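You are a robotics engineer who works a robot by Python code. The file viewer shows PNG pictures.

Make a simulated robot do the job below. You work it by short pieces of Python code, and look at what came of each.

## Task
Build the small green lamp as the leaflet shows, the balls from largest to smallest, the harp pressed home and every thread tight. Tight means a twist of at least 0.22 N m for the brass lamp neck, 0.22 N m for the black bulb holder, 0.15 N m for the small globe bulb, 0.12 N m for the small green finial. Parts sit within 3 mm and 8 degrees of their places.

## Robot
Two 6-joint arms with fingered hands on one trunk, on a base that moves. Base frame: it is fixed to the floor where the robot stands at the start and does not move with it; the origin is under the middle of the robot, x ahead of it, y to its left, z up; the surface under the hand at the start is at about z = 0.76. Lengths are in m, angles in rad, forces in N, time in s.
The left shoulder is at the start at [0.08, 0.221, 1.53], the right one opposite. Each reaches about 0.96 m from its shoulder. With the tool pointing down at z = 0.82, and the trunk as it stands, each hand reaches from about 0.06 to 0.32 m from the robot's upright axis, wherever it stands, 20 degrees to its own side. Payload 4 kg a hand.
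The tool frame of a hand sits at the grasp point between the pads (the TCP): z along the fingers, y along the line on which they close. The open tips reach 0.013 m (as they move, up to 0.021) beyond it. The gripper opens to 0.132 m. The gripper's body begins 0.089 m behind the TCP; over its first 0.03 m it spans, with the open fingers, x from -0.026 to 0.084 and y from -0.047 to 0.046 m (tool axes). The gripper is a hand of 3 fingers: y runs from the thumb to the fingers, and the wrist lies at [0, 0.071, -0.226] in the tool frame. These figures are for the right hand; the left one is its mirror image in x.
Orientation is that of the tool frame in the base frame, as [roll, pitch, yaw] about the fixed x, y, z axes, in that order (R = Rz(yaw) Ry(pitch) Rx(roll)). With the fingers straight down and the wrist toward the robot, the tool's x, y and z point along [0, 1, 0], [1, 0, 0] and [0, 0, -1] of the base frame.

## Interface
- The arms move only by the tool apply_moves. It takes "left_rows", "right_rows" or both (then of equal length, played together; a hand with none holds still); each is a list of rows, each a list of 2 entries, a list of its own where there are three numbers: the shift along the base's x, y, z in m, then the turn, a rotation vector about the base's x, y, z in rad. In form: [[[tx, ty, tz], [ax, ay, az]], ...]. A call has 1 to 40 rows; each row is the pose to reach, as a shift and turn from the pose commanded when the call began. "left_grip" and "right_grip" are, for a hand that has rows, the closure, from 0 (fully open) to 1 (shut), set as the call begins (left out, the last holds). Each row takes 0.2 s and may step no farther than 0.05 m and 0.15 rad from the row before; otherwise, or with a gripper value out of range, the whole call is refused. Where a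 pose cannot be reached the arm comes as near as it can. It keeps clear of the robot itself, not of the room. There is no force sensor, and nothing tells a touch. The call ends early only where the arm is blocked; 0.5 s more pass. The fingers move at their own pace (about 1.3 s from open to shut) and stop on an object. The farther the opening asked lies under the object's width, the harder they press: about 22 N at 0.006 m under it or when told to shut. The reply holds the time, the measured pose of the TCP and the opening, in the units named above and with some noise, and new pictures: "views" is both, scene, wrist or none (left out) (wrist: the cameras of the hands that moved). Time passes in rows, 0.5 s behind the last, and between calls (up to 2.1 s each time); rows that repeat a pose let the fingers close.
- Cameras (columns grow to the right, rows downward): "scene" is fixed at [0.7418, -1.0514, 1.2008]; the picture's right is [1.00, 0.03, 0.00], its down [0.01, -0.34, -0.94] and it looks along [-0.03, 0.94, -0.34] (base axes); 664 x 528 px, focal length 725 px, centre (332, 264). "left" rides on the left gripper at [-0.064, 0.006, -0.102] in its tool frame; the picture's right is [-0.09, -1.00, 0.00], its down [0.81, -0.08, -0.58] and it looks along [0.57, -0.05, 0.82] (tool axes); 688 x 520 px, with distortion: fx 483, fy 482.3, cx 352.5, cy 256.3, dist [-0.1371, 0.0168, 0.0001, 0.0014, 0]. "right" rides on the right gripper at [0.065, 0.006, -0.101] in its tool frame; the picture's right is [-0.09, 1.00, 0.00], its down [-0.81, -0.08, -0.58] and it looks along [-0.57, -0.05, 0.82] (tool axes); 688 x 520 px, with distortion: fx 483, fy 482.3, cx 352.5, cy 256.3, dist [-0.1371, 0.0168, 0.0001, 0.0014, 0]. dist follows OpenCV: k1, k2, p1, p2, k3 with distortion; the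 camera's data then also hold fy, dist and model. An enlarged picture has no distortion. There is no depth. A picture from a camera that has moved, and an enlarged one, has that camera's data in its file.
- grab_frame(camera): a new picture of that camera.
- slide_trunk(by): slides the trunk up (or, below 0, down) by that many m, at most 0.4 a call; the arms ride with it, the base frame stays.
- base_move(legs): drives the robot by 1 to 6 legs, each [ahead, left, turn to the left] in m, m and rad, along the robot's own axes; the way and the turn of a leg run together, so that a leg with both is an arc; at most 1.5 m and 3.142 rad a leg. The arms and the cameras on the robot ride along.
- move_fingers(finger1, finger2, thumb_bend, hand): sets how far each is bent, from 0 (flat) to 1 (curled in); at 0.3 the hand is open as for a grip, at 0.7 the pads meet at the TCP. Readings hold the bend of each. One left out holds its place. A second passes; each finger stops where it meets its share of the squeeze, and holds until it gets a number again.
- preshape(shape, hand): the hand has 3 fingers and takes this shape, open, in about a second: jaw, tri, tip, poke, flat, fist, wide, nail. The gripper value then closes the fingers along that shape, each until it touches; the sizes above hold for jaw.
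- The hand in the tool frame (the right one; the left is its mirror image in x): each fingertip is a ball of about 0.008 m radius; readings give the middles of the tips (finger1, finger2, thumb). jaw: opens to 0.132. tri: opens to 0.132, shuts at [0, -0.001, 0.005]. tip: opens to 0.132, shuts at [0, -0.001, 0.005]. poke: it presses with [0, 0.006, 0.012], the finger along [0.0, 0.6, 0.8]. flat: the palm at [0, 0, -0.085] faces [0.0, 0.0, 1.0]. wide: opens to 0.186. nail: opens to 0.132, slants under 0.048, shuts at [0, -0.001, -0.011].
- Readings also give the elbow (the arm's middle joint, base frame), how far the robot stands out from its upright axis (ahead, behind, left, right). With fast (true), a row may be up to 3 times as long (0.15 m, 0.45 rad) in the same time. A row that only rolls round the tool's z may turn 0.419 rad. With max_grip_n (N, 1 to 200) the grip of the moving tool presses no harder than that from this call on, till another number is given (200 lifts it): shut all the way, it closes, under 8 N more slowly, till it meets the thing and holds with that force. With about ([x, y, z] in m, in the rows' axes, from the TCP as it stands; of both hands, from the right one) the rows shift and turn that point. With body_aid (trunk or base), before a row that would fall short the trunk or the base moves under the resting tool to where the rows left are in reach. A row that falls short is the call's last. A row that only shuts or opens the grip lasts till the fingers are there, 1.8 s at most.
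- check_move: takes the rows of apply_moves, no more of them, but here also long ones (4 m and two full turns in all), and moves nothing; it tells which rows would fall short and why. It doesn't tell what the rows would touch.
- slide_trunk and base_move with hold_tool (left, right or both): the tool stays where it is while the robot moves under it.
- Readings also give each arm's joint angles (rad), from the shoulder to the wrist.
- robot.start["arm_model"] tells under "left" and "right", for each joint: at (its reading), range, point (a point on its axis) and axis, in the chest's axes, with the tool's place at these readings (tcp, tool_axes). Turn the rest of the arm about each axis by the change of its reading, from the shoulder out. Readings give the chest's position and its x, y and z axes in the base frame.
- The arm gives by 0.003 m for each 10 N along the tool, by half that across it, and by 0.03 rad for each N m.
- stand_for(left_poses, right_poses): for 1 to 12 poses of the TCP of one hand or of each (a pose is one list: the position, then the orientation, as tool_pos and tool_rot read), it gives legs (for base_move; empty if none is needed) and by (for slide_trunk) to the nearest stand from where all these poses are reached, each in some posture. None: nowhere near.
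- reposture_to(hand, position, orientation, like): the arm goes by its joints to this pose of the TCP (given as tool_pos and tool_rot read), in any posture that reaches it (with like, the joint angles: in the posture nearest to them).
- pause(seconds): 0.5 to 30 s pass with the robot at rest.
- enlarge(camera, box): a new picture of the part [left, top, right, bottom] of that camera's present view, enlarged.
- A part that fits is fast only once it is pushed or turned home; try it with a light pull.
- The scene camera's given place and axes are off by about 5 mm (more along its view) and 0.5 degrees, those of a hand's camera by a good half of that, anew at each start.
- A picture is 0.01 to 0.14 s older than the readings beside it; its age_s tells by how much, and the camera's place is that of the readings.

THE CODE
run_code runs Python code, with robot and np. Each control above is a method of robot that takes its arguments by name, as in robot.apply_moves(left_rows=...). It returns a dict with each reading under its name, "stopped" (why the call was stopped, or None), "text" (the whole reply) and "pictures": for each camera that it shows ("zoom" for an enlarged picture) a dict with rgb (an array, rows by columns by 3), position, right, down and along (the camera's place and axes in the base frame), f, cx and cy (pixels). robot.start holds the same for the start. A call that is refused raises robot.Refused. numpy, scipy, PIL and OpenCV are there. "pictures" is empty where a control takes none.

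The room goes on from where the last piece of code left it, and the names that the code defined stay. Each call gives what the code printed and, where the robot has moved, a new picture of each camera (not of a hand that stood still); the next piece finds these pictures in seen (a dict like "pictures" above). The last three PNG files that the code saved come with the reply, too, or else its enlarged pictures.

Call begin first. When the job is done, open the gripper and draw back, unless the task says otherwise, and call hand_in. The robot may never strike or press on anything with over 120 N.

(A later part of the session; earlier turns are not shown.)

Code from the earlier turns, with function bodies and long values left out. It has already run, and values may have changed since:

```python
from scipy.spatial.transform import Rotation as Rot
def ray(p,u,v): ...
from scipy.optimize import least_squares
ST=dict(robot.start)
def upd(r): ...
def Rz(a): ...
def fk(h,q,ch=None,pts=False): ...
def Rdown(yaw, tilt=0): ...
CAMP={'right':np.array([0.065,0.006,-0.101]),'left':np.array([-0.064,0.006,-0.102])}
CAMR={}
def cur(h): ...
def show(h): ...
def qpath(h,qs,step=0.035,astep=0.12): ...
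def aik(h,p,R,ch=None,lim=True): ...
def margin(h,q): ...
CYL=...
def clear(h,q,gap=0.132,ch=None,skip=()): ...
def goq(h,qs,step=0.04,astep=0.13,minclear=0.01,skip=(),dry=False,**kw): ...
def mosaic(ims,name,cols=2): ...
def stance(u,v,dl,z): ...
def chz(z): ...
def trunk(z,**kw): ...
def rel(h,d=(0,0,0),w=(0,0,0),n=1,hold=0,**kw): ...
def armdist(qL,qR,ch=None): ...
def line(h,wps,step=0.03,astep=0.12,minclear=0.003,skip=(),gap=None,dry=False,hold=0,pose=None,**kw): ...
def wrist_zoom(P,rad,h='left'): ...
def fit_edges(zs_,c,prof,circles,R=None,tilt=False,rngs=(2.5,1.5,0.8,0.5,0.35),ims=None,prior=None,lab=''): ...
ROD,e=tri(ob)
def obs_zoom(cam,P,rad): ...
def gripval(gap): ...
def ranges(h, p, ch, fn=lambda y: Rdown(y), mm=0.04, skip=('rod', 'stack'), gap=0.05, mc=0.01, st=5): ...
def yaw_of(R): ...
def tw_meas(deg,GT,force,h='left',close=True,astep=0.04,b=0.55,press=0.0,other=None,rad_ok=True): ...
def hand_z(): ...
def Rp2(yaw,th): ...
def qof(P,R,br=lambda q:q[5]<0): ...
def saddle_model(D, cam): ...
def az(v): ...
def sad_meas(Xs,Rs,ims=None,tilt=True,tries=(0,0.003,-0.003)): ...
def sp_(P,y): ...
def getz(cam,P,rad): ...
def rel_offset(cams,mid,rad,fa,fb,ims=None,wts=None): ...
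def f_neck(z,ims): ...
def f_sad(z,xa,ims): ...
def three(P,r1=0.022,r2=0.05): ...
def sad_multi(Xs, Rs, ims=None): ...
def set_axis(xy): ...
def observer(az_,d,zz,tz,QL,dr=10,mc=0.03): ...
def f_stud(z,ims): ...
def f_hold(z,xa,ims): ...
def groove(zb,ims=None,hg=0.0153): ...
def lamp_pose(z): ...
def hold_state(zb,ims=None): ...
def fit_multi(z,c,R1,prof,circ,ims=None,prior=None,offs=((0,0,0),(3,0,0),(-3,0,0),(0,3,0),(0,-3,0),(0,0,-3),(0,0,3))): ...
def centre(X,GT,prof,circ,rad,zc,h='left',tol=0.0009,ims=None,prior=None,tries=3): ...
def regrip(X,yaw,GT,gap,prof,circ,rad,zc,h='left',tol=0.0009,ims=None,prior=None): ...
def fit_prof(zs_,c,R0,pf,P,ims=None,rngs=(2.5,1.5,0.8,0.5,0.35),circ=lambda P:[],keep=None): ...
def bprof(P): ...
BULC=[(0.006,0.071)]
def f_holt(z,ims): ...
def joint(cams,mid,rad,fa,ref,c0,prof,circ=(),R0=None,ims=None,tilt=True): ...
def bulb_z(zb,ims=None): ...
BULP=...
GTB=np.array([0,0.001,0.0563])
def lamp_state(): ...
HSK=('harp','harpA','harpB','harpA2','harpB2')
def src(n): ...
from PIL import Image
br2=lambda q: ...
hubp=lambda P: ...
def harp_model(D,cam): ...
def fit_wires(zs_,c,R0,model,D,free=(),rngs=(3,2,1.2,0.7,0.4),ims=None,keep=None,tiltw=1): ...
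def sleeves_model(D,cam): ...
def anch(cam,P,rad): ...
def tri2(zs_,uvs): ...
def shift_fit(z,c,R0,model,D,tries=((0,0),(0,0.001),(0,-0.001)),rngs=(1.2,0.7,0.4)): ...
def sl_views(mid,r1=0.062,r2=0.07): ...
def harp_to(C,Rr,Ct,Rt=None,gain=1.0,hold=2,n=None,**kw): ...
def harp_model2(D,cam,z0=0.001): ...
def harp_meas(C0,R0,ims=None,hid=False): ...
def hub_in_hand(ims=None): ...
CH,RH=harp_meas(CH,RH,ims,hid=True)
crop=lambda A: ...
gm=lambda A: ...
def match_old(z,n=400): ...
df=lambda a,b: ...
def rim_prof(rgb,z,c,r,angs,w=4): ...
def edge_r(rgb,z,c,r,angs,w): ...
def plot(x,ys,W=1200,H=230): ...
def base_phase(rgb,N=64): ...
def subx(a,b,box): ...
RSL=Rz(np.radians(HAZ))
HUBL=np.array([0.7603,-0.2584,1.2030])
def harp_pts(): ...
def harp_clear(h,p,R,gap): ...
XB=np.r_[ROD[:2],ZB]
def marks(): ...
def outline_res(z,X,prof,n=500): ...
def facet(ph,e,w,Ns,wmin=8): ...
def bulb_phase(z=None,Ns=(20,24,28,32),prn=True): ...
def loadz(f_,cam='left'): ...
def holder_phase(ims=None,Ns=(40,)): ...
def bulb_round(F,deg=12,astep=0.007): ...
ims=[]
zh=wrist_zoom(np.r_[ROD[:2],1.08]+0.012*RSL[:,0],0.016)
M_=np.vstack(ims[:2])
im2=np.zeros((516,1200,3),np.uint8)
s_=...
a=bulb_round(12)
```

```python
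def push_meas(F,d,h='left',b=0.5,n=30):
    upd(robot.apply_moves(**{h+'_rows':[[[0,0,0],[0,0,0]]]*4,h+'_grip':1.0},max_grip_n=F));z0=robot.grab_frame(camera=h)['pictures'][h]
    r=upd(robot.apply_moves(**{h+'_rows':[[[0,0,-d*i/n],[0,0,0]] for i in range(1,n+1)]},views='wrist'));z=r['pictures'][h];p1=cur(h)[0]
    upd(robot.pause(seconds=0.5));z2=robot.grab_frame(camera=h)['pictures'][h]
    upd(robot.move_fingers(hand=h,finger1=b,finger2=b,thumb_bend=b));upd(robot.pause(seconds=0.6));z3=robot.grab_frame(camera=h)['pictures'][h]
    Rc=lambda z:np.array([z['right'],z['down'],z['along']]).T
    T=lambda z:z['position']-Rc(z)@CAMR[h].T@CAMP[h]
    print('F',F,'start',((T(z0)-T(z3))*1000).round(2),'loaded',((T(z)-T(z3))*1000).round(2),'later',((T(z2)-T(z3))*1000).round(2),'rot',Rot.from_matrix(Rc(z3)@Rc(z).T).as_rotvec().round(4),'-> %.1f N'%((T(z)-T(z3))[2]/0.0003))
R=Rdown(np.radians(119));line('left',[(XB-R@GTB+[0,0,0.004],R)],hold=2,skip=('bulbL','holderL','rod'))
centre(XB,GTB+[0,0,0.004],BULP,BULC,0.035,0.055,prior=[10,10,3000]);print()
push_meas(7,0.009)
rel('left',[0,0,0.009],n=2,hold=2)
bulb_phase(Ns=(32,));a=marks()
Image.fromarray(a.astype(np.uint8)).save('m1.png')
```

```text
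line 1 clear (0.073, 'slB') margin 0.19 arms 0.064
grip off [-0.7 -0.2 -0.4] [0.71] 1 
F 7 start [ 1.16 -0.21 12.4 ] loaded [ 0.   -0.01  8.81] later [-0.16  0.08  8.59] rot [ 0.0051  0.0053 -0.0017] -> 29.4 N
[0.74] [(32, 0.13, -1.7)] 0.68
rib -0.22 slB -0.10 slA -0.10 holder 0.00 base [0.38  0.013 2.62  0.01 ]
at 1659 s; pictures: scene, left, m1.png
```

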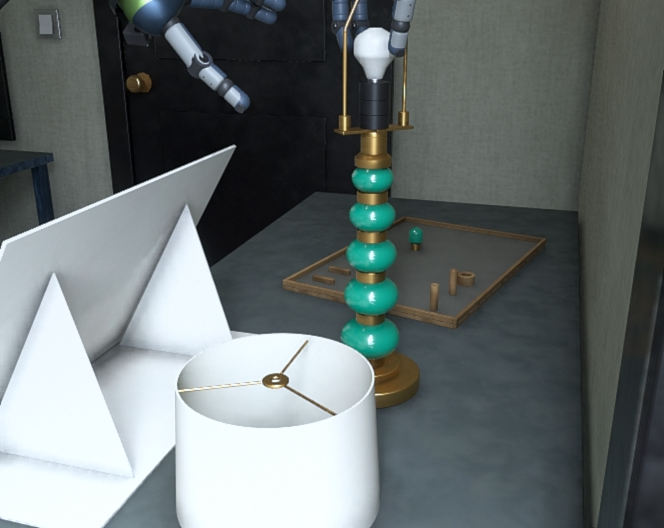

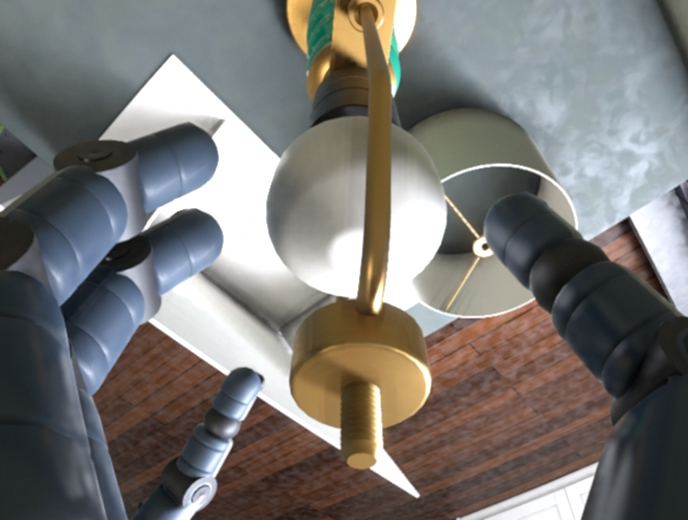

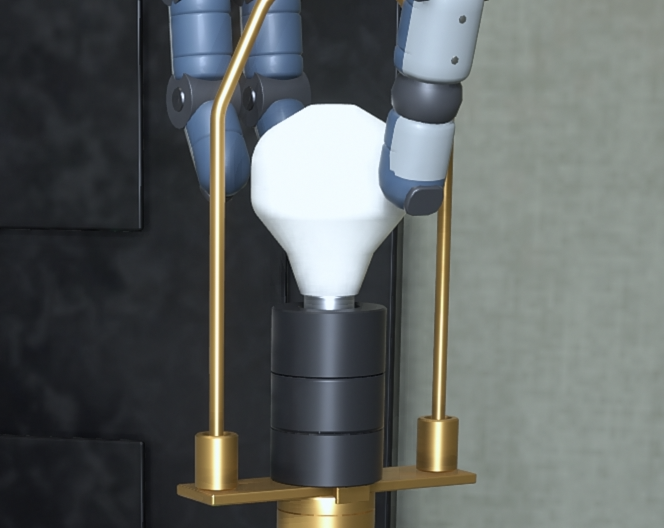

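```python
R=Rdown(np.radians(123));line('left',[(XB-R@GTB,R)],hold=2,skip=('bulbL','holderL','rod'))
tw_meas(4,GTB,12,close=False,astep=0.007,b=0.5)
tw_meas(4,GTB,12,close=False,astep=0.007,b=0.5)
regrip(XB,123,GTB,0.066,BULP,BULC,0.035,0.055,prior=[10,10,3000]);print();bulb_phase(Ns=(32,));holder_phase()
a=bulb_round(12,deg=10,astep=0.005)
Image.fromarray(a.astype(np.uint8)).save('m1.png')
```

```text
line 1 clear (0.069, 'slB') margin 0.13 arms 0.061
spring [ 0.0002 -0.0002 -0.001 ] later [-0.     -0.0002 -0.    ] -> 0.03 / 0.00 Nm gap 0.0687
spring [-0.0003 -0.0002 -0.0005] later [ 0.  0. -0.] -> 0.02 / 0.00 Nm gap 0.0687
grip off [ 0.2  0.1 -1.3] [0.68] 0 
[0.74] [(32, 0.18, -2.19)] 0.77
holder [(5.8, 58), (2.35, 21)] [-0.1  0.2 -2.3]
spring [-0.0001  0.002  -0.0101] later [ 0.0002  0.0034 -0.0061] -> 0.34 / 0.20 Nm gap 0.0363
[0.7] [(32, 0.27, -3.17)] 0.65
grip off [-0.  -0.1  0.2] [0.76] 1 
[0.92] [(32, 0.19, -3.27)] 0.77
holder [(4.85, 72), (2.85, 23)] [ 0.1 -0.1 -0.9]
rib -0.48 slB -0.54 slA 0.04 holder -0.08 base [0.42  0.014 2.547 0.011]
at 1685 s; pictures: scene, left, m1.png
```

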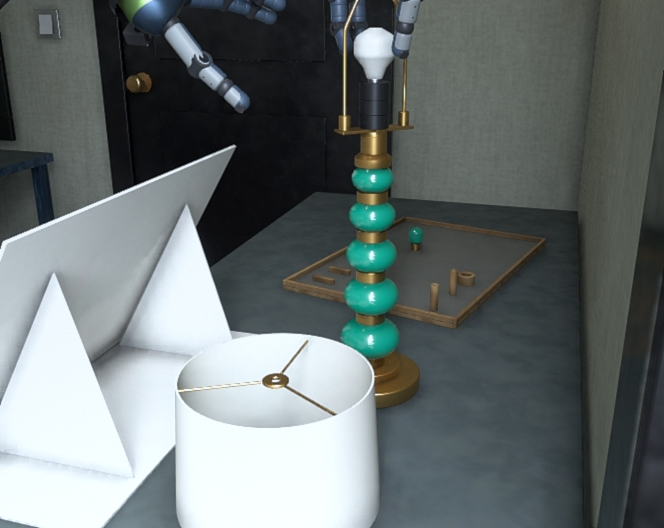

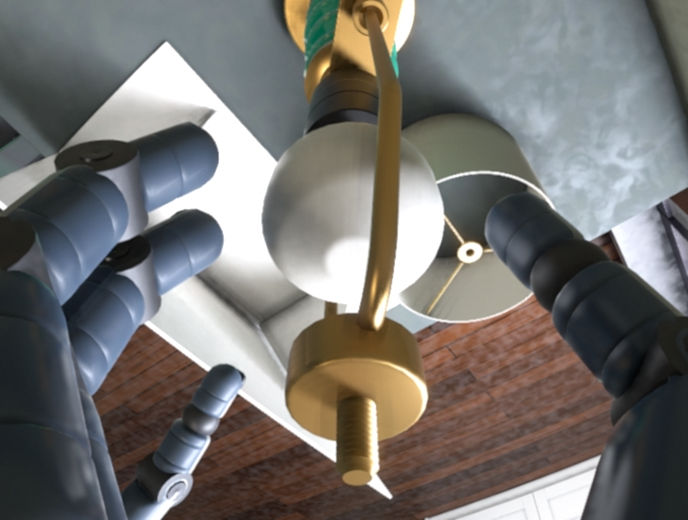

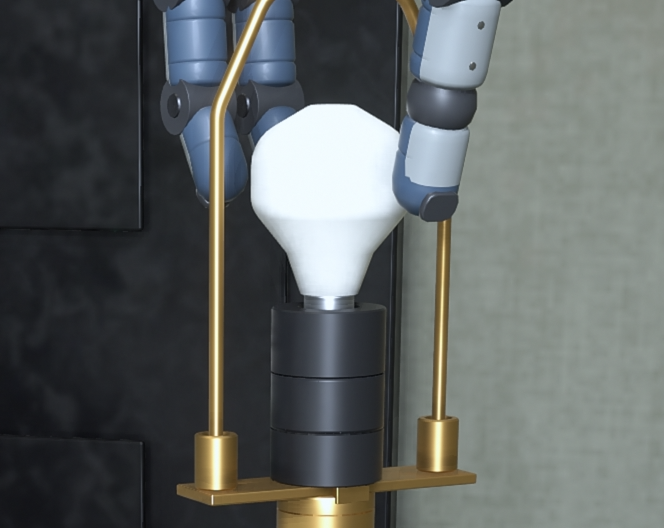

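```python
a=bulb_round(13,deg=10,astep=0.006)
a=bulb_round(13,deg=10,astep=0.006)
Image.fromarray(a.astype(np.uint8)).save('m1.png')
```

```text
spring [-0.0002  0.0003 -0.0124] later [-0.0001  0.0001 -0.0112] -> 0.41 / 0.37 Nm gap 0.035
[0.67] [(32, 0.3, -4.53)] 0.65
grip off [-0.3 -0.  -0.2] [0.71] 1 
[0.83] [(32, 0.22, -5.07)] 0.77
holder [(4.1, 5), (6.35, 4)] [ 0.7 -0.9  2.4]
rib -0.50 slB -0.70 slA 0.02 holder -0.12 base [0.18  0.014 2.517 0.012]
spring [ 0.0012  0.0006 -0.0086] later [ 0.0012  0.0005 -0.007 ] -> 0.29 / 0.23 Nm gap 0.0364
[0.77] [(32, 0.26, 5.06)] 0.68
grip off [-0.3 -0.4  0.4] [0.77] 1 
[0.87] [(32, 0.25, 4.99)] 0.8
holder [(1.7, 88), (1.7, 26)] [-0.8  0.9  1.2]
rib -0.50 slB -0.72 slA 0.06 holder -0.14 base [0.257 0.013 2.573 0.011]
at 1710 s; pictures: scene, m1.png
```

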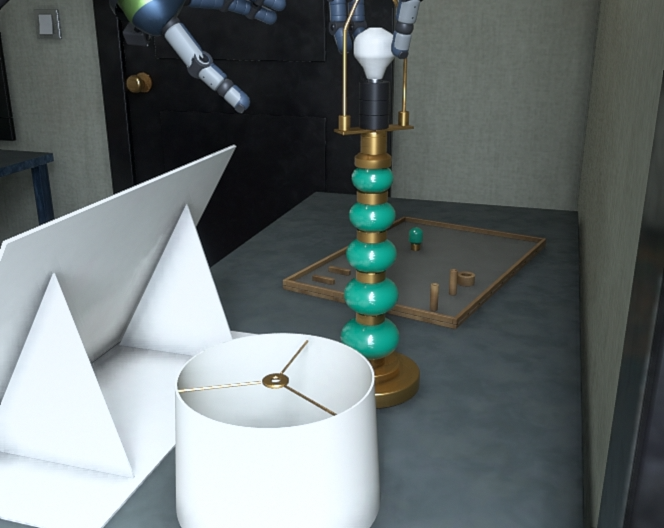

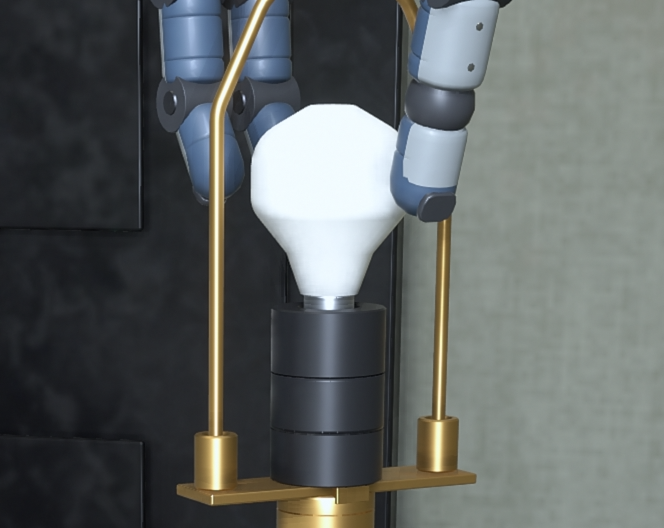

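```python
R=Rdown(np.radians(118))
line('left',[(XB-R@GTB,R),(XB-R@GTB+[0,0,0.11],R)],step=0.02,hold=2,skip=('bulbL','holderL','rod'))
RSL=Rz(np.radians(27.0))
ims=[];CH,RH=harp_meas(CH,Rz(np.radians(27.0)),ims,hid=True)
SH0=np.array([0.672,-0.466,0.876])
zl=wrist_zoom(SH0-[0,0,0.03],0.12);zs=obs_zoom('scene',SH0-[0,0,0.03],0.1)
mosaic(ims+[zl['rgb'],zs['rgb']],'m1.png',2);show('left')
```

```text
line 7 clear (0.07, 'slA') margin 0.16 arms 0.063
scene 0.87 [-0.5  0.2 -0.3] right 0.97 [-0.1 -0.2 -0. ] 
harp [ 0.7602 -0.2587  1.0723] az 27.0 lean deg [0.06 0.14] [0.97, 0.84] tips [[-0.0, -0.2, -11.5], [-0.0, -0.2, -11.4]] tcp z 1.2647
left pos [ 0.7615 -0.2568  1.2647] rot [-3.139  0.003 -2.653] gap 0.0659 q [-0.4    0.935  0.     1.34   0.25  -1.609  2.84 ] t 1712.4
at 1712 s; pictures: scene, left, m1.png
```

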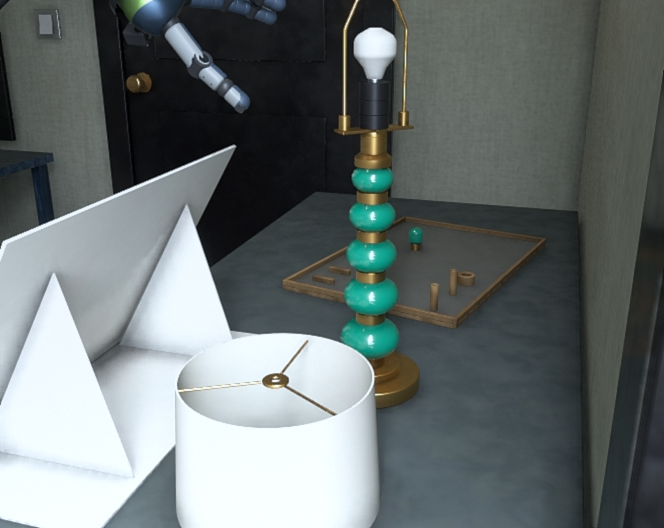

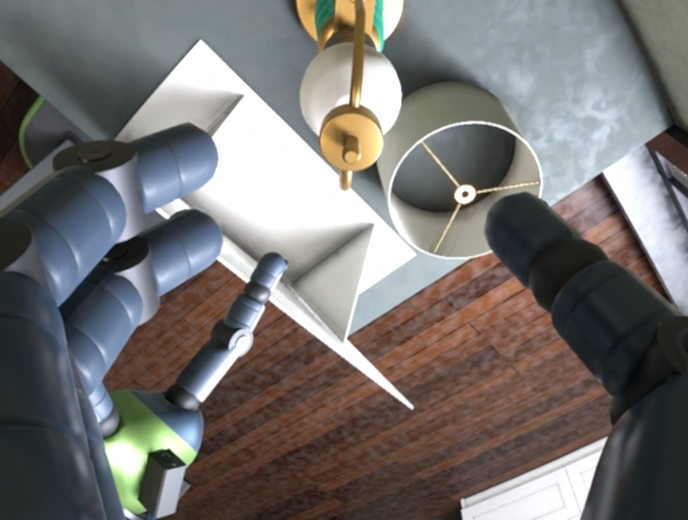

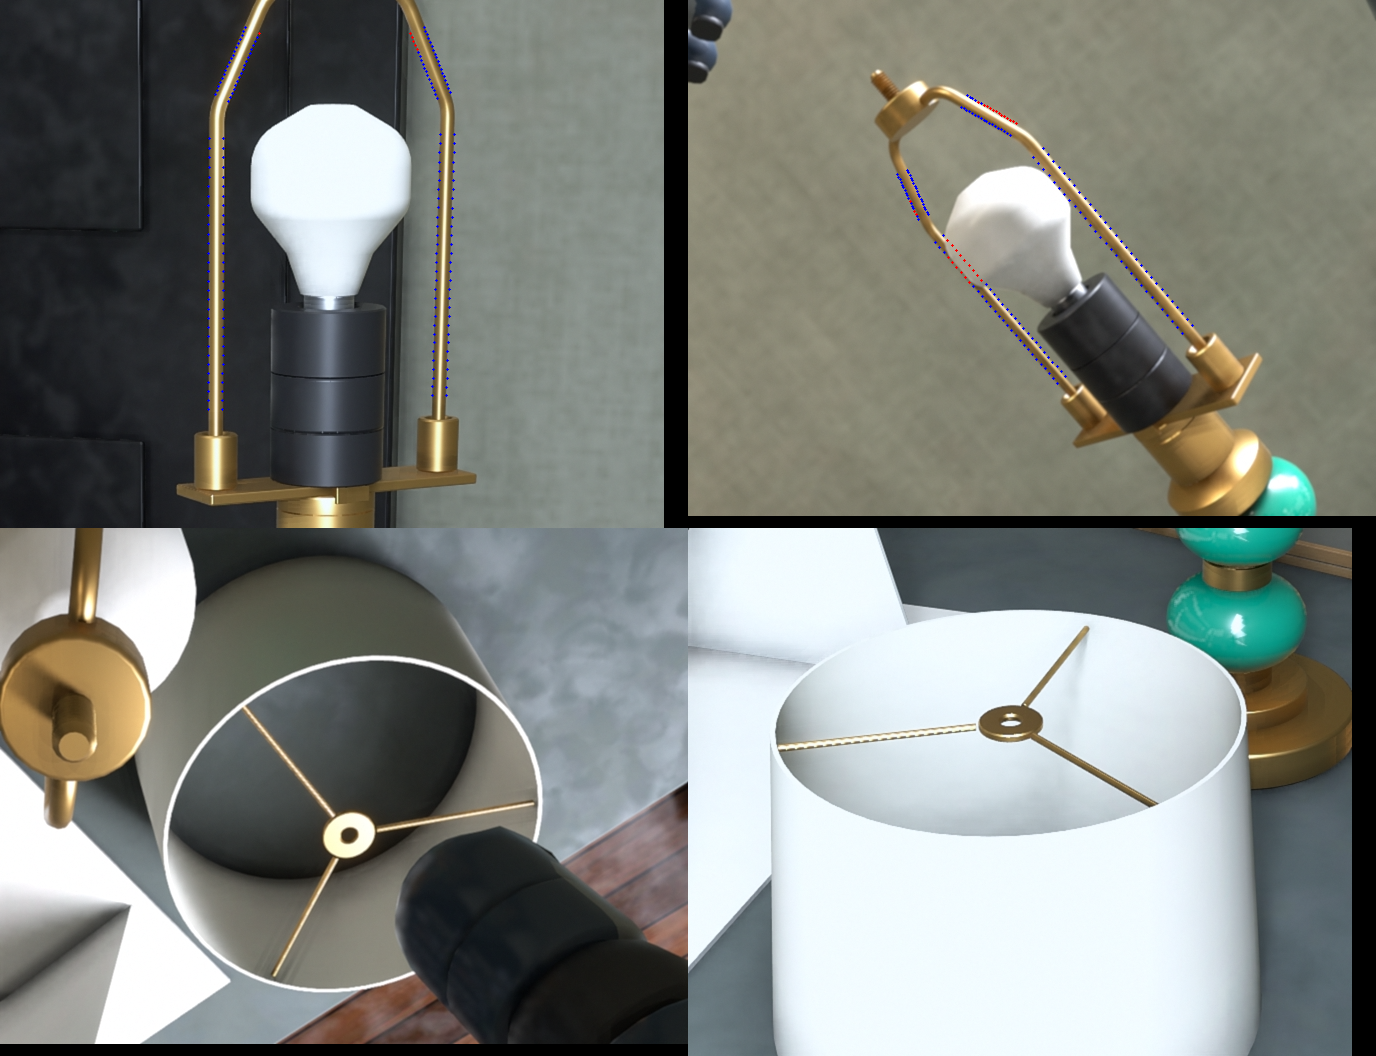

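```python
HAZ=27.0
Xs_,e=tri2([zl,zs],[(349,835-528),(1011-688,721-528)]);print(Xs_,e)
sp=[]
for a,b in(((245,706-528),(1087-688,628-528)),((274,977-528),(779-688,748-528))):
    P_,e=tri2([zl,zs],[a,b]);d=P_-Xs_;print(P_,e,np.degrees(np.arctan2(d[1],d[0])),np.linalg.norm(d[:2]))
def shade_model(D,cam):
    rt,zt,rh,th,ri=D;P=[];T=[]
    for r_,z_,n in((rt,zt,120),):
        for a in np.linspace(0,2*np.pi,n,endpoint=False): P.append([r_*np.cos(a),r_*np.sin(a),z_]);T.append([-np.sin(a),np.cos(a),0])
    return np.array(P),np.array(T)
# top rim by hand-picked points
pts=[(zl,(375,656-528)),(zl,(164,850-528)),(zl,(543,795-528)),(zl,(330,992-528)),(zl,(243,701-528)),(zs,(771-688,738-528)),(zs,(1247-688,712-528)),(zs,(1030-688,610-528)),(zs,(990-688,836-528))]
def f(x):
    r=[]
    for z,(u,v) in pts:
        o,d=ray(z,u,v);P=o+d*(x[2]-o[2])/d[2];r.append(np.linalg.norm(P[:2]-x[:2])-x[3])
    return np.array(r)*1000
s=least_squares(f,np.r_[Xs_,0.08]);print(s.x,s.fun.round(1))
zl2=wrist_zoom(Xs_,0.02);zs2=obs_zoom('scene',Xs_,0.02)
mosaic([zl2['rgb'],zs2['rgb']],'m1.png',2)
```

```text
[ 0.6702 -0.4708  0.8788] 2.176948644805332e-05
[ 0.6935 -0.3907  0.879 ] 3.0966090176276495e-05 73.7903409634768 0.08340397478123997
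[ 0.588  -0.4924  0.8786] 0.00042399559906802775 -165.31461358231496 0.08497602283374577
[ 0.6704 -0.4705  0.8838  0.087 ] [-0.1  0.   0.4  0.2  0.4  0.3  0.1 -0.6 -0.7]
at 1712 s; pictures: m1.png
```

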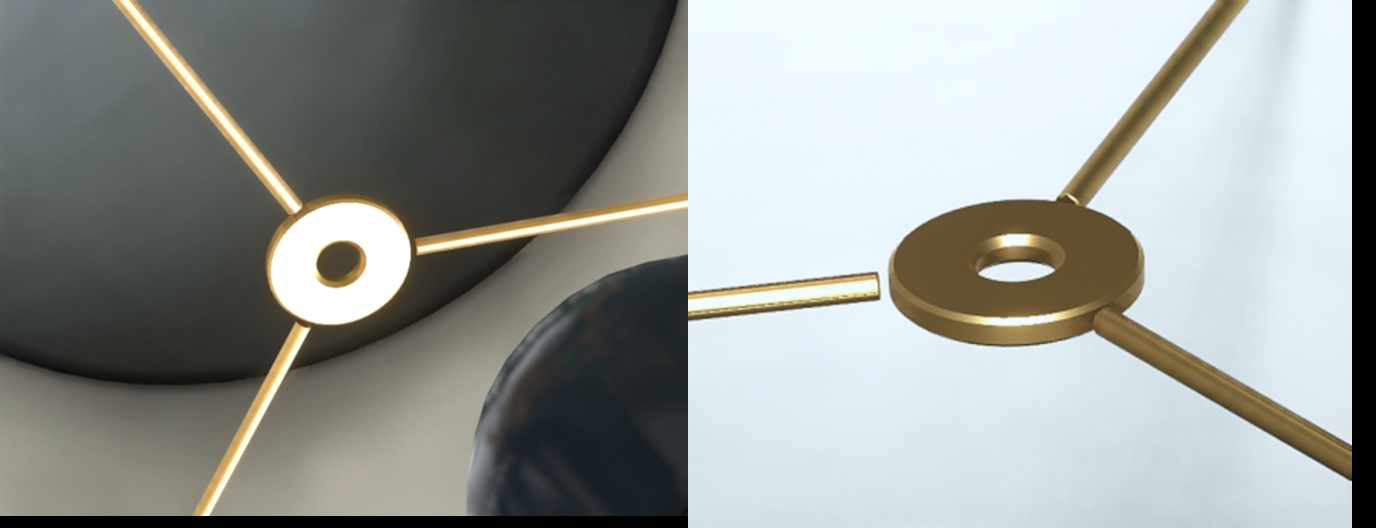

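```python
ims=[];X_,R_,P_=fit_prof([zl2,zs2],Xs_-[0,0,0.001],np.eye(3),hubp,np.array([0.012,0.003]),ims=ims,rngs=(1.5,0.8,0.5,0.35));print(X_,R_[:,2],P_)
SH=X_.copy();WP=hubp(P_)
CYL['shade']=[SH[0],SH[1],0.098,0.884]
CYL['harp']=[0.7603,-0.2585,0.021,1.219]
for k,s in(('harpA',1),('harpB',-1)): CYL[k]=[0.7602+s*0.036*RSL[0,0],-0.2586+s*0.036*RSL[1,0],0.003,1.18]
CYL['harpA2']=[0.7602+0.026*RSL[0,0],-0.2586+0.026*RSL[1,0],0.006,1.195];CYL['harpB2']=[0.7602-0.026*RSL[0,0],-0.2586-0.026*RSL[1,0],0.006,1.195]
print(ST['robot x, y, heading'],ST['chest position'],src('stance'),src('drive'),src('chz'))
for h in('right','left'):
  for v in(0.031,-0.1,-0.2,-0.3):
    for z in(1.4,1.49,1.58):
        ch=stance(0.107,v,0,z)
        a=ranges(h,SH+[0,0,0.003],ch,skip=('shade',),gap=0.04,st=10);b=ranges(h,np.array([0.7603,-0.2585,1.212]),ch,skip=HSK+('bulbL',),gap=0.04,st=10);c=ranges(h,np.array([0.7603,-0.2585,1.37]),ch,skip=(),gap=0.04,st=10)
        if a: print(h,v,z,'pick',a,'place',b,'high',c)
mosaic(ims,'m1.png',2)
```

```text
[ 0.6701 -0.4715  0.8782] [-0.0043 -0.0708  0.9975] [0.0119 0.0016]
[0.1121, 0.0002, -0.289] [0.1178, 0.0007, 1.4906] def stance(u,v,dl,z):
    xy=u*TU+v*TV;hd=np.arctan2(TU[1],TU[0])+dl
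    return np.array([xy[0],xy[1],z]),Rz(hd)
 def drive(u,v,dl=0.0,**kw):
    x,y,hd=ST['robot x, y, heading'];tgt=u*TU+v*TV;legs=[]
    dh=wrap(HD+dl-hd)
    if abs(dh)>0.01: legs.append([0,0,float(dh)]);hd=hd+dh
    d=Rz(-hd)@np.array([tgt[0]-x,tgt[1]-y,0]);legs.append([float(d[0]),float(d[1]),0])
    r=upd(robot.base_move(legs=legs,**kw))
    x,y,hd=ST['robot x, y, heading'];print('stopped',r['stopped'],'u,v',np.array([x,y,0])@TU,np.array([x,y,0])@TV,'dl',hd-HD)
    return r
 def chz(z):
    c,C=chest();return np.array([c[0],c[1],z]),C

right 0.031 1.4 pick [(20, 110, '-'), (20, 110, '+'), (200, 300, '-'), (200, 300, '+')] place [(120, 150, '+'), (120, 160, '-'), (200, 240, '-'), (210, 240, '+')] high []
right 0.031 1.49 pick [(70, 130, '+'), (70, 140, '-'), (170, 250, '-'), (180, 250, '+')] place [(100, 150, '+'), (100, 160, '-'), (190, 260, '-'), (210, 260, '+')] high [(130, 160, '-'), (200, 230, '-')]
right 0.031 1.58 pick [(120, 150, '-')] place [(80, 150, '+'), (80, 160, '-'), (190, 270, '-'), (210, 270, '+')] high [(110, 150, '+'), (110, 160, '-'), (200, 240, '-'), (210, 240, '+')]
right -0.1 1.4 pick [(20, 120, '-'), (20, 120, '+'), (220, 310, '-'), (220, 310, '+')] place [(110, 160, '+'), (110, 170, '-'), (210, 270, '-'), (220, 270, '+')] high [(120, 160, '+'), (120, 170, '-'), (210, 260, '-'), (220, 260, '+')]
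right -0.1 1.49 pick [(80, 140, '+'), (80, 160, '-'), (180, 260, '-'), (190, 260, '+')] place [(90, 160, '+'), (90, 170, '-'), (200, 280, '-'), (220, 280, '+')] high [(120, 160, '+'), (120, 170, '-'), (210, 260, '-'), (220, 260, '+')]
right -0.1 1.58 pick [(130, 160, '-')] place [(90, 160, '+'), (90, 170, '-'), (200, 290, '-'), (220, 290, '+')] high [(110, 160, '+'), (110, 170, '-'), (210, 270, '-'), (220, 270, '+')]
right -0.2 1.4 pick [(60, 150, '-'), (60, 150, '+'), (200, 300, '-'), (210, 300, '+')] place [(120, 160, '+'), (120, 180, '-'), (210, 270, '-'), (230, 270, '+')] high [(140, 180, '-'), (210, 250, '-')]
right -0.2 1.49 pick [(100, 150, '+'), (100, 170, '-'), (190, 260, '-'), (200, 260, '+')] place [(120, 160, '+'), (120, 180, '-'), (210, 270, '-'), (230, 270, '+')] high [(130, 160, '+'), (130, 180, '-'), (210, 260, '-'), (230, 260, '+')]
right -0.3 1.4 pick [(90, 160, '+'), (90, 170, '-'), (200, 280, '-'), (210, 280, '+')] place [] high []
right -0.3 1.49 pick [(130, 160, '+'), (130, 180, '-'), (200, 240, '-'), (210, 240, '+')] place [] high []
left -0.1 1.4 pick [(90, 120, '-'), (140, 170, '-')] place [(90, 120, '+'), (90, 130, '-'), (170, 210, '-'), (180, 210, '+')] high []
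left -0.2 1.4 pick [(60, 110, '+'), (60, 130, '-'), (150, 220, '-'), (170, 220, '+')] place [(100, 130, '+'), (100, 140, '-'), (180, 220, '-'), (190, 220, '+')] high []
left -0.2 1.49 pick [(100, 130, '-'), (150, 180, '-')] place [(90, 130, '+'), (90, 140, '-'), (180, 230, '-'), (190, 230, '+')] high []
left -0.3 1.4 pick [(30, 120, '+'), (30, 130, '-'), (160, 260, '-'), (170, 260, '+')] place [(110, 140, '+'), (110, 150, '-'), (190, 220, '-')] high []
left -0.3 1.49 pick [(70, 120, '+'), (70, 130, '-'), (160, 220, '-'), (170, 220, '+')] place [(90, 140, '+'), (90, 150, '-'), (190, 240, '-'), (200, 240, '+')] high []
at 1712 s; pictures: m1.png
```

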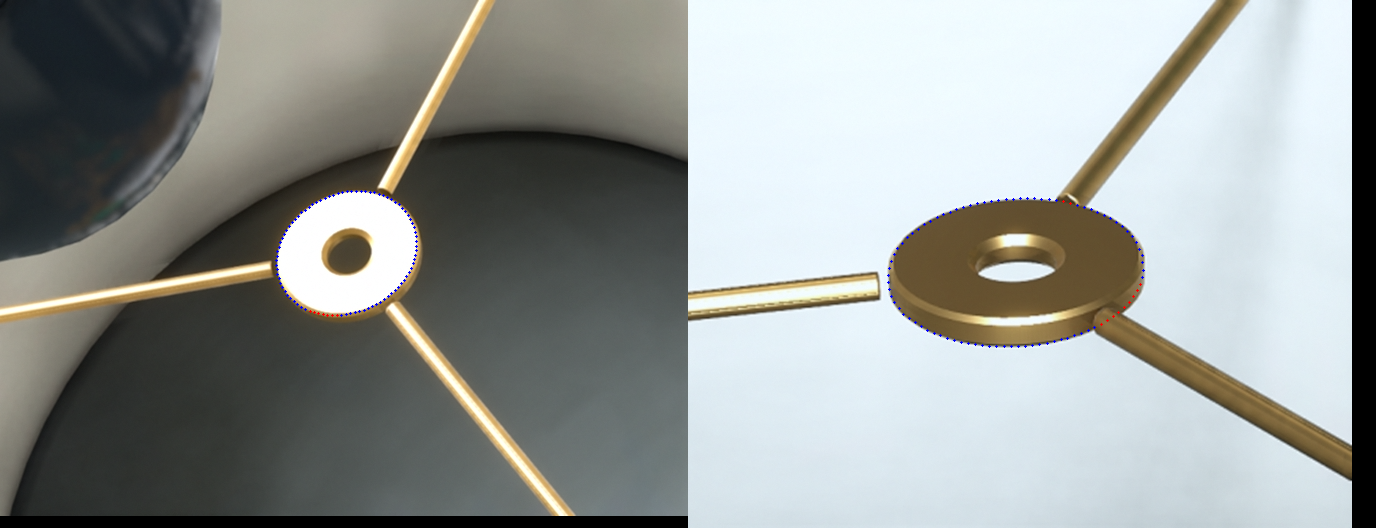

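```python
WP=hubp([0.012,0.003]);WC=[(0.0114,0.0015),(0.0042,0.0015)]
SH=np.array([0.6702,-0.4708,0.8773])
GS=np.array([0,0.002,0.003])
def qr(P,R,ch=None,br=lambda q:q[5]<0):
    s=[q for q in aik('right',P,R,ch) if br(q)];return s[0] if s else None
Rp=Rdown(np.radians(74));Rq=Rdown(np.radians(117))
for z in(1.42,1.44,1.46,1.49):
    q=qr(SH-Rp@GS,Rp,chz(z));print(z,q.round(2),round(margin('right',q),2),clear('right',q,0.04,chz(z),skip=('shade',)))
for zz,y,z in((1.0,74,1.44),(1.1,90,1.49),(1.2,110,1.55),(1.37,117,1.58)):
    R=Rdown(np.radians(y));q=qr(np.r_[SH[:2],zz],R,chz(z));print(zz,y,z,None if q is None else (q.round(2),round(margin('right',q),2),clear('right',q,0.04,chz(z))))
for zz in(1.37,1.3,1.21):
    q=qr(np.r_[HUBL[:2],zz],Rq,chz(1.58));print(zz,None if q is None else (q.round(2),round(margin('right',q),2)))
qLp=qof(np.array([0.72,0.08,1.28]),Rdown(np.radians(110)),br2);print(qLp)
line('left',[(cur('left')[0]+[0,0,0.015],cur('left')[1]),(np.array([0.72,0.08,1.28]),Rdown(np.radians(110)))],dry=True)
show('right')
```

```text
1.42 [ 0.01  0.61  0.    0.99 -0.7  -1.58 -1.6 ] 0.43 (0.03, 'board')
1.44 [ 0.01  0.62  0.    0.92 -0.7  -1.53 -1.56] 0.48 (0.041, 'board')
1.46 [ 0.01  0.63  0.    0.83 -0.7  -1.48 -1.52] 0.53 (0.051, 'board')
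1.49 [ 0.01  0.67  0.    0.66 -0.71 -1.38 -1.43] 0.62 (0.065, 'board')
1.0 74 1.44 (array([ 0.01,  0.63,  0.  ,  1.25, -0.72, -1.79, -1.78]), np.float64(0.21), (0.083, 'harpB2'))
1.1 90 1.49 (array([ 0.01,  0.61,  0.  ,  1.43, -0.67, -1.75, -2.09]), np.float64(0.26), (0.126, 'harp'))
1.2 110 1.55 (array([ 0.03,  0.6 ,  0.  ,  1.57, -0.53, -1.68, -2.43]), np.float64(0.33), (0.153, 'harpB2'))
1.37 117 1.58 (array([ 0.05,  0.81,  0.  ,  1.66, -0.49, -1.89, -2.67]), np.float64(0.12), (0.214, 'wall'))
1.37 (array([-0.35,  0.94,  0.  ,  1.37, -0.68, -1.91, -2.35]), np.float64(0.1))
1.3 (array([-0.35,  0.83,  0.  ,  1.36, -0.65, -1.81, -2.27]), np.float64(0.19))
1.21 (array([-0.35,  0.72,  0.  ,  1.29, -0.63, -1.66, -2.16]), np.float64(0.34))
None
Traceback (most recent call last):
  File "code285", line 15, in <module>
    line('left',[(cur('left')[0]+[0,0,0.015],cur('left')[1]),(np.array([0.72,0.08,1.28]),Rdown(np.radians(110)))],dry=True)
    ~~~~^^^^^^^^^^^^^^^^^^^^^^^^^^^^^^^^^^^^^^^^^^^^^^^^^^^^^^^^^^^^^^^^^^^^^^^^^^^^^^^^^^^^^^^^^^^^^^^^^^^^^^^^^^^^^^^^^^^
  File "code40", line 9, in line
    s=aik(h,p0+d,rv(w)@R0_);assert s,('no ik',p0+d)
                                   ^
AssertionError: ('no ik', array([ 0.7338, -0.0323,  1.2799]))
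at 1712 s; pictures: none, as the robot has not moved
```

```python
line('left',[(cur('left')[0]+[0,0,0.01],cur('left')[1]),(np.array([0.80,-0.14,1.265]),Rdown(np.radians(112))),(np.array([0.86,0.02,1.2]),Rdown(np.radians(115)))],hold=1)
q1=qr(np.array([0.6,-0.45,1.2]),Rdown(np.radians(85)));q2=qr(np.r_[SH[:2],1.06],Rp);print(q1,q2)
for qs_ in([q1,q2],[q2]):
    goq('right',qs_,dry=True)
    Q=qpath('right',qs_,0.04,0.13)
    for q in Q[::3]: print(q.round(2),fk('right',q)[0].round(3),clear('right',q,0.132))
```

```text
an nan nan] [nan nan nan] (nan, 'table')
[nan nan nan nan nan nan nan] [nan nan nan] (nan, 'table')
[nan nan nan nan nan nan nan] [nan nan nan] (nan, 'table')
[nan nan nan nan nan nan nan] [nan nan nan] (nan, 'table')
[nan nan nan nan nan nan nan] [nan nan nan] (nan, 'table')
[nan nan nan nan nan nan nan] [nan nan nan] (nan, 'table')
[nan nan nan nan nan nan nan] [nan nan nan] (nan, 'table')
[nan nan nan nan nan nan nan] [nan nan nan] (nan, 'table')
[nan nan nan nan nan nan nan] [nan nan nan] (nan, 'table')
[nan nan nan nan nan nan nan] [nan nan nan] (nan, 'table')
[nan nan nan nan nan nan nan] [nan nan nan] (nan, 'table')
[nan nan nan nan nan nan nan] [nan nan nan] (nan, 'table')
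[nan nan nan nan nan nan nan] [nan nan nan] (nan, 'table')
[nan nan nan nan nan nan nan] [nan nan nan] (nan, 'table')
[nan nan nan nan nan nan nan] [nan nan nan] (nan, 'table')
[nan nan nan nan nan nan nan] [nan nan nan] (nan, 'table')
[nan nan nan nan nan nan nan] [nan nan nan] (nan, 'table')
[nan nan nan nan nan nan nan] [nan nan nan] (nan, 'table')
[nan nan nan nan nan nan nan] [nan nan nan] (nan, 'table')
[nan nan nan nan nan nan nan] [nan nan nan] (nan, 'table')
[nan nan nan nan nan nan nan] [nan nan nan] (nan, 'table')
[nan nan nan nan nan nan nan] [nan nan nan] (nan, 'table')
[nan nan nan nan nan nan nan] [nan nan nan] (nan, 'table')
[nan nan nan nan nan nan nan] [nan nan nan] (nan, 'table')
[nan nan nan nan nan nan nan] [nan nan nan] (nan, 'table')
[nan nan nan nan nan nan nan] [nan nan nan] (nan, 'table')
[nan nan nan nan nan nan nan] [nan nan nan] (nan, 'table')
[nan nan nan nan nan nan nan] [nan nan nan] (nan, 'table')
[nan nan nan nan nan nan nan] [nan nan nan] (nan, 'table')
[nan nan nan nan nan nan nan] [nan nan nan] (nan, 'table')
[nan nan nan nan nan nan nan] [nan nan nan] (nan, 'table')
[nan nan nan nan nan nan nan] [nan nan nan] (nan, 'table')
[nan nan nan nan nan nan nan] [nan nan nan] (nan, 'table')
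[nan nan nan nan nan nan nan] [nan nan nan] (nan, 'table')
[nan nan nan nan nan nan nan] [nan nan nan] (nan, 'table')
[nan nan nan nan nan nan nan] [nan nan nan] (nan, 'table')
[nan nan nan nan nan nan nan] [nan nan nan] (nan, 'table')
[nan nan nan nan nan nan nan] [nan nan nan] (nan, 'table')
[nan nan nan nan nan nan nan] [nan nan nan] (nan, 'table')
[nan nan nan nan nan nan nan] [nan nan nan] (nan, 'table')
[nan nan nan nan nan nan nan] [nan nan nan] (nan, 'table')
[nan nan nan nan nan nan nan] [nan nan nan] (nan, 'table')
[nan nan nan nan nan nan nan] [nan nan nan] (nan, 'table')
[nan nan nan nan nan nan nan] [nan nan nan] (nan, 'table')
[nan nan nan nan nan nan nan] [nan nan nan] (nan, 'table')
[nan nan nan nan nan nan nan] [nan nan nan] (nan, 'table')
[nan nan nan nan nan nan nan] [nan nan nan] (nan, 'table')
[nan nan nan nan nan nan nan] [nan nan nan] (nan, 'table')
[nan nan nan nan nan nan nan] [nan nan nan] (nan, 'table')
[nan nan nan nan nan nan nan] [nan nan nan] (nan, 'table')
[nan nan nan nan nan nan nan] [nan nan nan] (nan, 'table')
[nan nan nan nan nan nan nan] [nan nan nan] (nan, 'table')
[nan nan nan nan nan nan nan] [nan nan nan] (nan, 'table')
[nan nan nan nan nan nan nan] [nan nan nan] (nan, 'table')
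[nan nan nan nan nan nan nan] [nan nan nan] (nan, 'table')
[nan nan nan nan nan nan nan] [nan nan nan] (nan, 'table')
[nan nan nan nan nan nan nan] [nan nan nan] (nan, 'table')
[nan nan nan nan nan nan nan] [nan nan nan] (nan, 'table')
[nan nan nan nan nan nan nan] [nan nan nan] (nan, 'table')
[nan nan nan nan nan nan nan] [nan nan nan] (nan, 'table')
[nan nan nan nan nan nan nan] [nan nan nan] (nan, 'table')
[nan nan nan nan nan nan nan] [nan nan nan] (nan, 'table')
[nan nan nan nan nan nan nan] [nan nan nan] (nan, 'table')
[nan nan nan nan nan nan nan] [nan nan nan] (nan, 'table')
[nan nan nan nan nan nan nan] [nan nan nan] (nan, 'table')
[nan nan nan nan nan nan nan] [nan nan nan] (nan, 'table')
[nan nan nan nan nan nan nan] [nan nan nan] (nan, 'table')
[nan nan nan nan nan nan nan] [nan nan nan] (nan, 'table')
[nan nan nan nan nan nan nan] [nan nan nan] (nan, 'table')
[nan nan nan nan nan nan nan] [nan nan nan] (nan, 'table')
[nan nan nan nan nan nan nan] [nan nan nan] (nan, 'table')
[nan nan nan nan nan nan nan] [nan nan nan] (nan, 'table')
[nan nan nan nan nan nan nan] [nan nan nan] (nan, 'table')
[nan nan nan nan nan nan nan] [nan nan nan] (nan, 'table')
[nan nan nan nan nan nan nan] [nan nan nan] (nan, 'table')
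[nan nan nan nan nan nan nan] [nan nan nan] (nan, 'table')
[nan nan nan nan nan nan nan] [nan nan nan] (nan, 'table')
[nan nan nan nan nan nan nan] [nan nan nan] (nan, 'table')
[nan nan nan nan nan nan nan] [nan nan nan] (nan, 'table')
[nan nan nan nan nan nan nan] [nan nan nan] (nan, 'table')
[nan nan nan nan nan nan nan] [nan nan nan] (nan, 'table')
[nan nan nan nan nan nan nan] [nan nan nan] (nan, 'table')
[nan nan nan nan nan nan nan] [nan nan nan] (nan, 'table')
[nan nan nan nan nan nan nan] [nan nan nan] (nan, 'table')
[nan nan nan nan nan nan nan] [nan nan nan] (nan, 'table')
[nan nan nan nan nan nan nan] [nan nan nan] (nan, 'table')
[nan nan nan nan nan nan nan] [nan nan nan] (nan, 'table')
[nan nan nan nan nan nan nan] [nan nan nan] (nan, 'table')
[nan nan nan nan nan nan nan] [nan nan nan] (nan, 'table')
[nan nan nan nan nan nan nan] [nan nan nan] (nan, 'table')
[nan nan nan nan nan nan nan] [nan nan nan] (nan, 'table')
[nan nan nan nan nan nan nan] [nan nan nan] (nan, 'table')
[nan nan nan nan nan nan nan] [nan nan nan] (nan, 'table')
[nan nan nan nan nan nan nan] [nan nan nan] (nan, 'table')
[nan nan nan nan nan nan nan] [nan nan nan] (nan, 'table')
[nan nan nan nan nan nan nan] [nan nan nan] (nan, 'table')
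[nan nan nan nan nan nan nan] [nan nan nan] (nan, 'table')
[nan nan nan nan nan nan nan] [nan nan nan] (nan, 'table')
[nan nan nan nan nan nan nan] [nan nan nan] (nan, 'table')
[nan nan nan nan nan nan nan] [nan nan nan] (nan, 'table')
[nan nan nan nan nan nan nan] [nan nan nan] (nan, 'table')
[nan nan nan nan nan nan nan] [nan nan nan] (nan, 'table')
[nan nan nan nan nan nan nan] [nan nan nan] (nan, 'table')
[nan nan nan nan nan nan nan] [nan nan nan] (nan, 'table')
[nan nan nan nan nan nan nan] [nan nan nan] (nan, 'table')
[nan nan nan nan nan nan nan] [nan nan nan] (nan, 'table')
[nan nan nan nan nan nan nan] [nan nan nan] (nan, 'table')
[nan nan nan nan nan nan nan] [nan nan nan] (nan, 'table')
[nan nan nan nan nan nan nan] [nan nan nan] (nan, 'table')
[nan nan nan nan nan nan nan] [nan nan nan] (nan, 'table')
[nan nan nan nan nan nan nan] [nan nan nan] (nan, 'table')
[nan nan nan nan nan nan nan] [nan nan nan] (nan, 'table')
[nan nan nan nan nan nan nan] [nan nan nan] (nan, 'table')
[nan nan nan nan nan nan nan] [nan nan nan] (nan, 'table')
[nan nan nan nan nan nan nan] [nan nan nan] (nan, 'table')
[nan nan nan nan nan nan nan] [nan nan nan] (nan, 'table')
[nan nan nan nan nan nan nan] [nan nan nan] (nan, 'table')
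[nan nan nan nan nan nan nan] [nan nan nan] (nan, 'table')
[nan nan nan nan nan nan nan] [nan nan nan] (nan, 'table')
[nan nan nan nan nan nan nan] [nan nan nan] (nan, 'table')
[nan nan nan nan nan nan nan] [nan nan nan] (nan, 'table')
[nan nan nan nan nan nan nan] [nan nan nan] (nan, 'table')
[nan nan nan nan nan nan nan] [nan nan nan] (nan, 'table')
[nan nan nan nan nan nan nan] [nan nan nan] (nan, 'table')
[nan nan nan nan nan nan nan] [nan nan nan] (nan, 'table')
[nan nan nan nan nan nan nan] [nan nan nan] (nan, 'table')
[nan nan nan nan nan nan nan] [nan nan nan] (nan, 'table')
[nan nan nan nan nan nan nan] [nan nan nan] (nan, 'table')
[nan nan nan nan nan nan nan] [nan nan nan] (nan, 'table')
[nan nan nan nan nan nan nan] [nan nan nan] (nan, 'table')
[nan nan nan nan nan nan nan] [nan nan nan] (nan, 'table')
rows 9 clear (0.0, 'slB') margin 0.195
[-0.3   0.06  0.    2.16 -0.43 -1.66 -1.  ] [ 0.646 -0.249  1.124] (0.077, 'board')
[-0.18  0.27  0.    1.82 -0.54 -1.72 -1.3 ] [ 0.683 -0.327  1.073] (0.006, 'harpB')
[-0.07  0.49  0.    1.49 -0.65 -1.78 -1.6 ] [ 0.686 -0.414  1.054] (0.054, 'slB')
at 1716 s; pictures: scene, left
```

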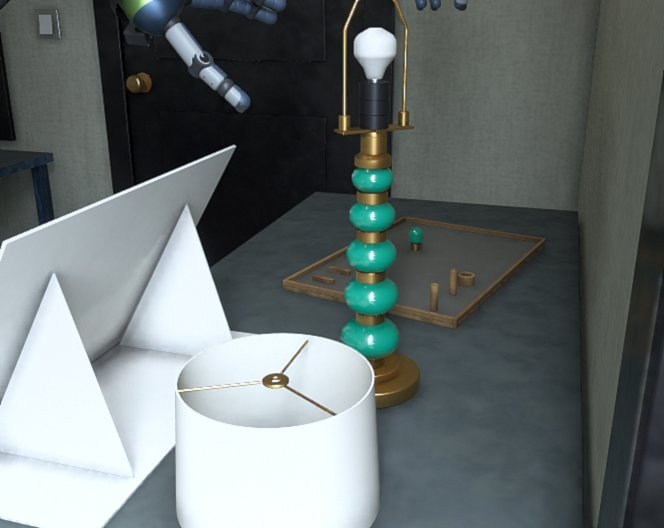

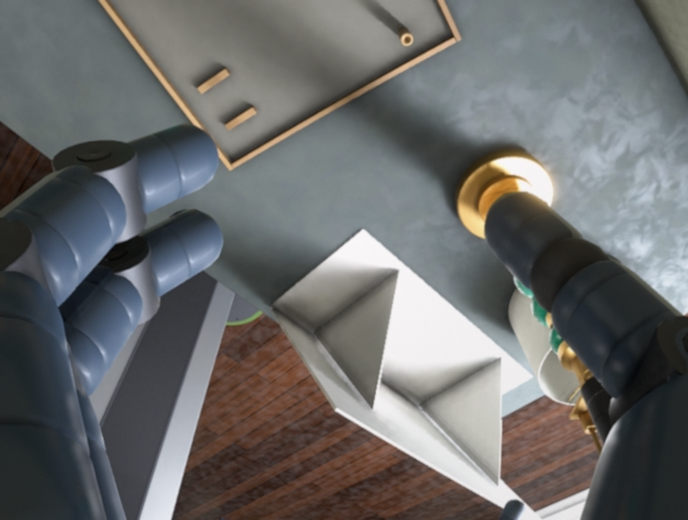

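```python
q0=np.array(ST['right_joint angles']);qa=q0.copy();qa[0]=0.12
qs_=[qa,q2]
Q=qpath('right',qs_,0.04,0.13)
for q in Q[::2]: print(q.round(2),fk('right',q)[0].round(3),clear('right',q,0.132),round(armdist(ST['left_joint angles'],q),3))
goq('right',qs_,dry=True)
```

```text
[-0.26 -0.02  0.    2.27 -0.39 -1.65 -0.9 ] [ 0.625 -0.264  1.147] (0.079, 'board') 0.273
[-0.11 -0.02  0.    2.27 -0.39 -1.65 -0.9 ] [ 0.615 -0.339  1.147] (0.073, 'harpB') 0.312
[ 0.04 -0.02  0.    2.27 -0.39 -1.65 -0.9 ] [ 0.593 -0.411  1.147] (0.074, 'board') 0.312
[ 0.11  0.05  0.    2.17 -0.42 -1.66 -0.99] [ 0.595 -0.451  1.126] (0.067, 'board') 0.312
[ 0.09  0.18  0.    1.97 -0.49 -1.7  -1.17] [ 0.625 -0.459  1.092] (0.075, 'board') 0.312
[ 0.06  0.31  0.    1.77 -0.56 -1.73 -1.35] [ 0.646 -0.465  1.067] (0.076, 'board') 0.312
[ 0.04  0.44  0.    1.57 -0.62 -1.76 -1.53] [ 0.661 -0.468  1.055] (0.092, 'board') 0.312
[ 0.02  0.57  0.    1.37 -0.69 -1.8  -1.71] [ 0.668 -0.47   1.055] (0.108, 'harp') 0.312
rows 16 clear (0.067, 'board') margin 0.195
at 1716 s; pictures: none, as the robot has not moved
```

```python
goq('right',qs_,grip=gripval(0.05),max_grip_n=200)
trunk(1.46)
line('right',[(SH-Rp@GS+[0,0,0.06],Rp)],hold=2)
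zr=wrist_zoom(SH,0.03,'right');zs2=obs_zoom('scene',SH+[0,0,0.03],0.06)
ims=[];Xr_,_,inl=fit_edges(zr,SH,WP,WC,ims=ims,rngs=(4,2.5,1.5,0.8,0.5,0.35));print(Xr_,(Xr_-SH)*1000,inl)
mosaic(ims+[zs2['rgb']],'m1.png',2);show('right')
```

```text
rows 16 clear (0.067, 'board') margin 0.195
right pos [ 0.6749 -0.4708  1.0585] rot [-3.138 -0.006  2.864] gap 0.0487 q [ 0.009  0.632  0.     1.271 -0.726 -1.815 -1.799] t 1720.3
left (0.154, 'wall')
right (0.089, 'harp')
None [0.1188, 0.0025, 1.4637]
line 3 clear (0.044, 'shade') margin 0.27 arms 0.312
[ 0.6721 -0.4726  0.8764] [ 1.8655 -1.8494 -0.9289] [0.83]
right pos [ 0.6702 -0.4713  0.9391] rot [ 3.142 -0.001  2.862] gap 0.0487 q [ 0.014  0.583  0.     1.086 -0.698 -1.632 -1.646] t 1722.9
at 1723 s; pictures: scene, right, left, m1.png
```

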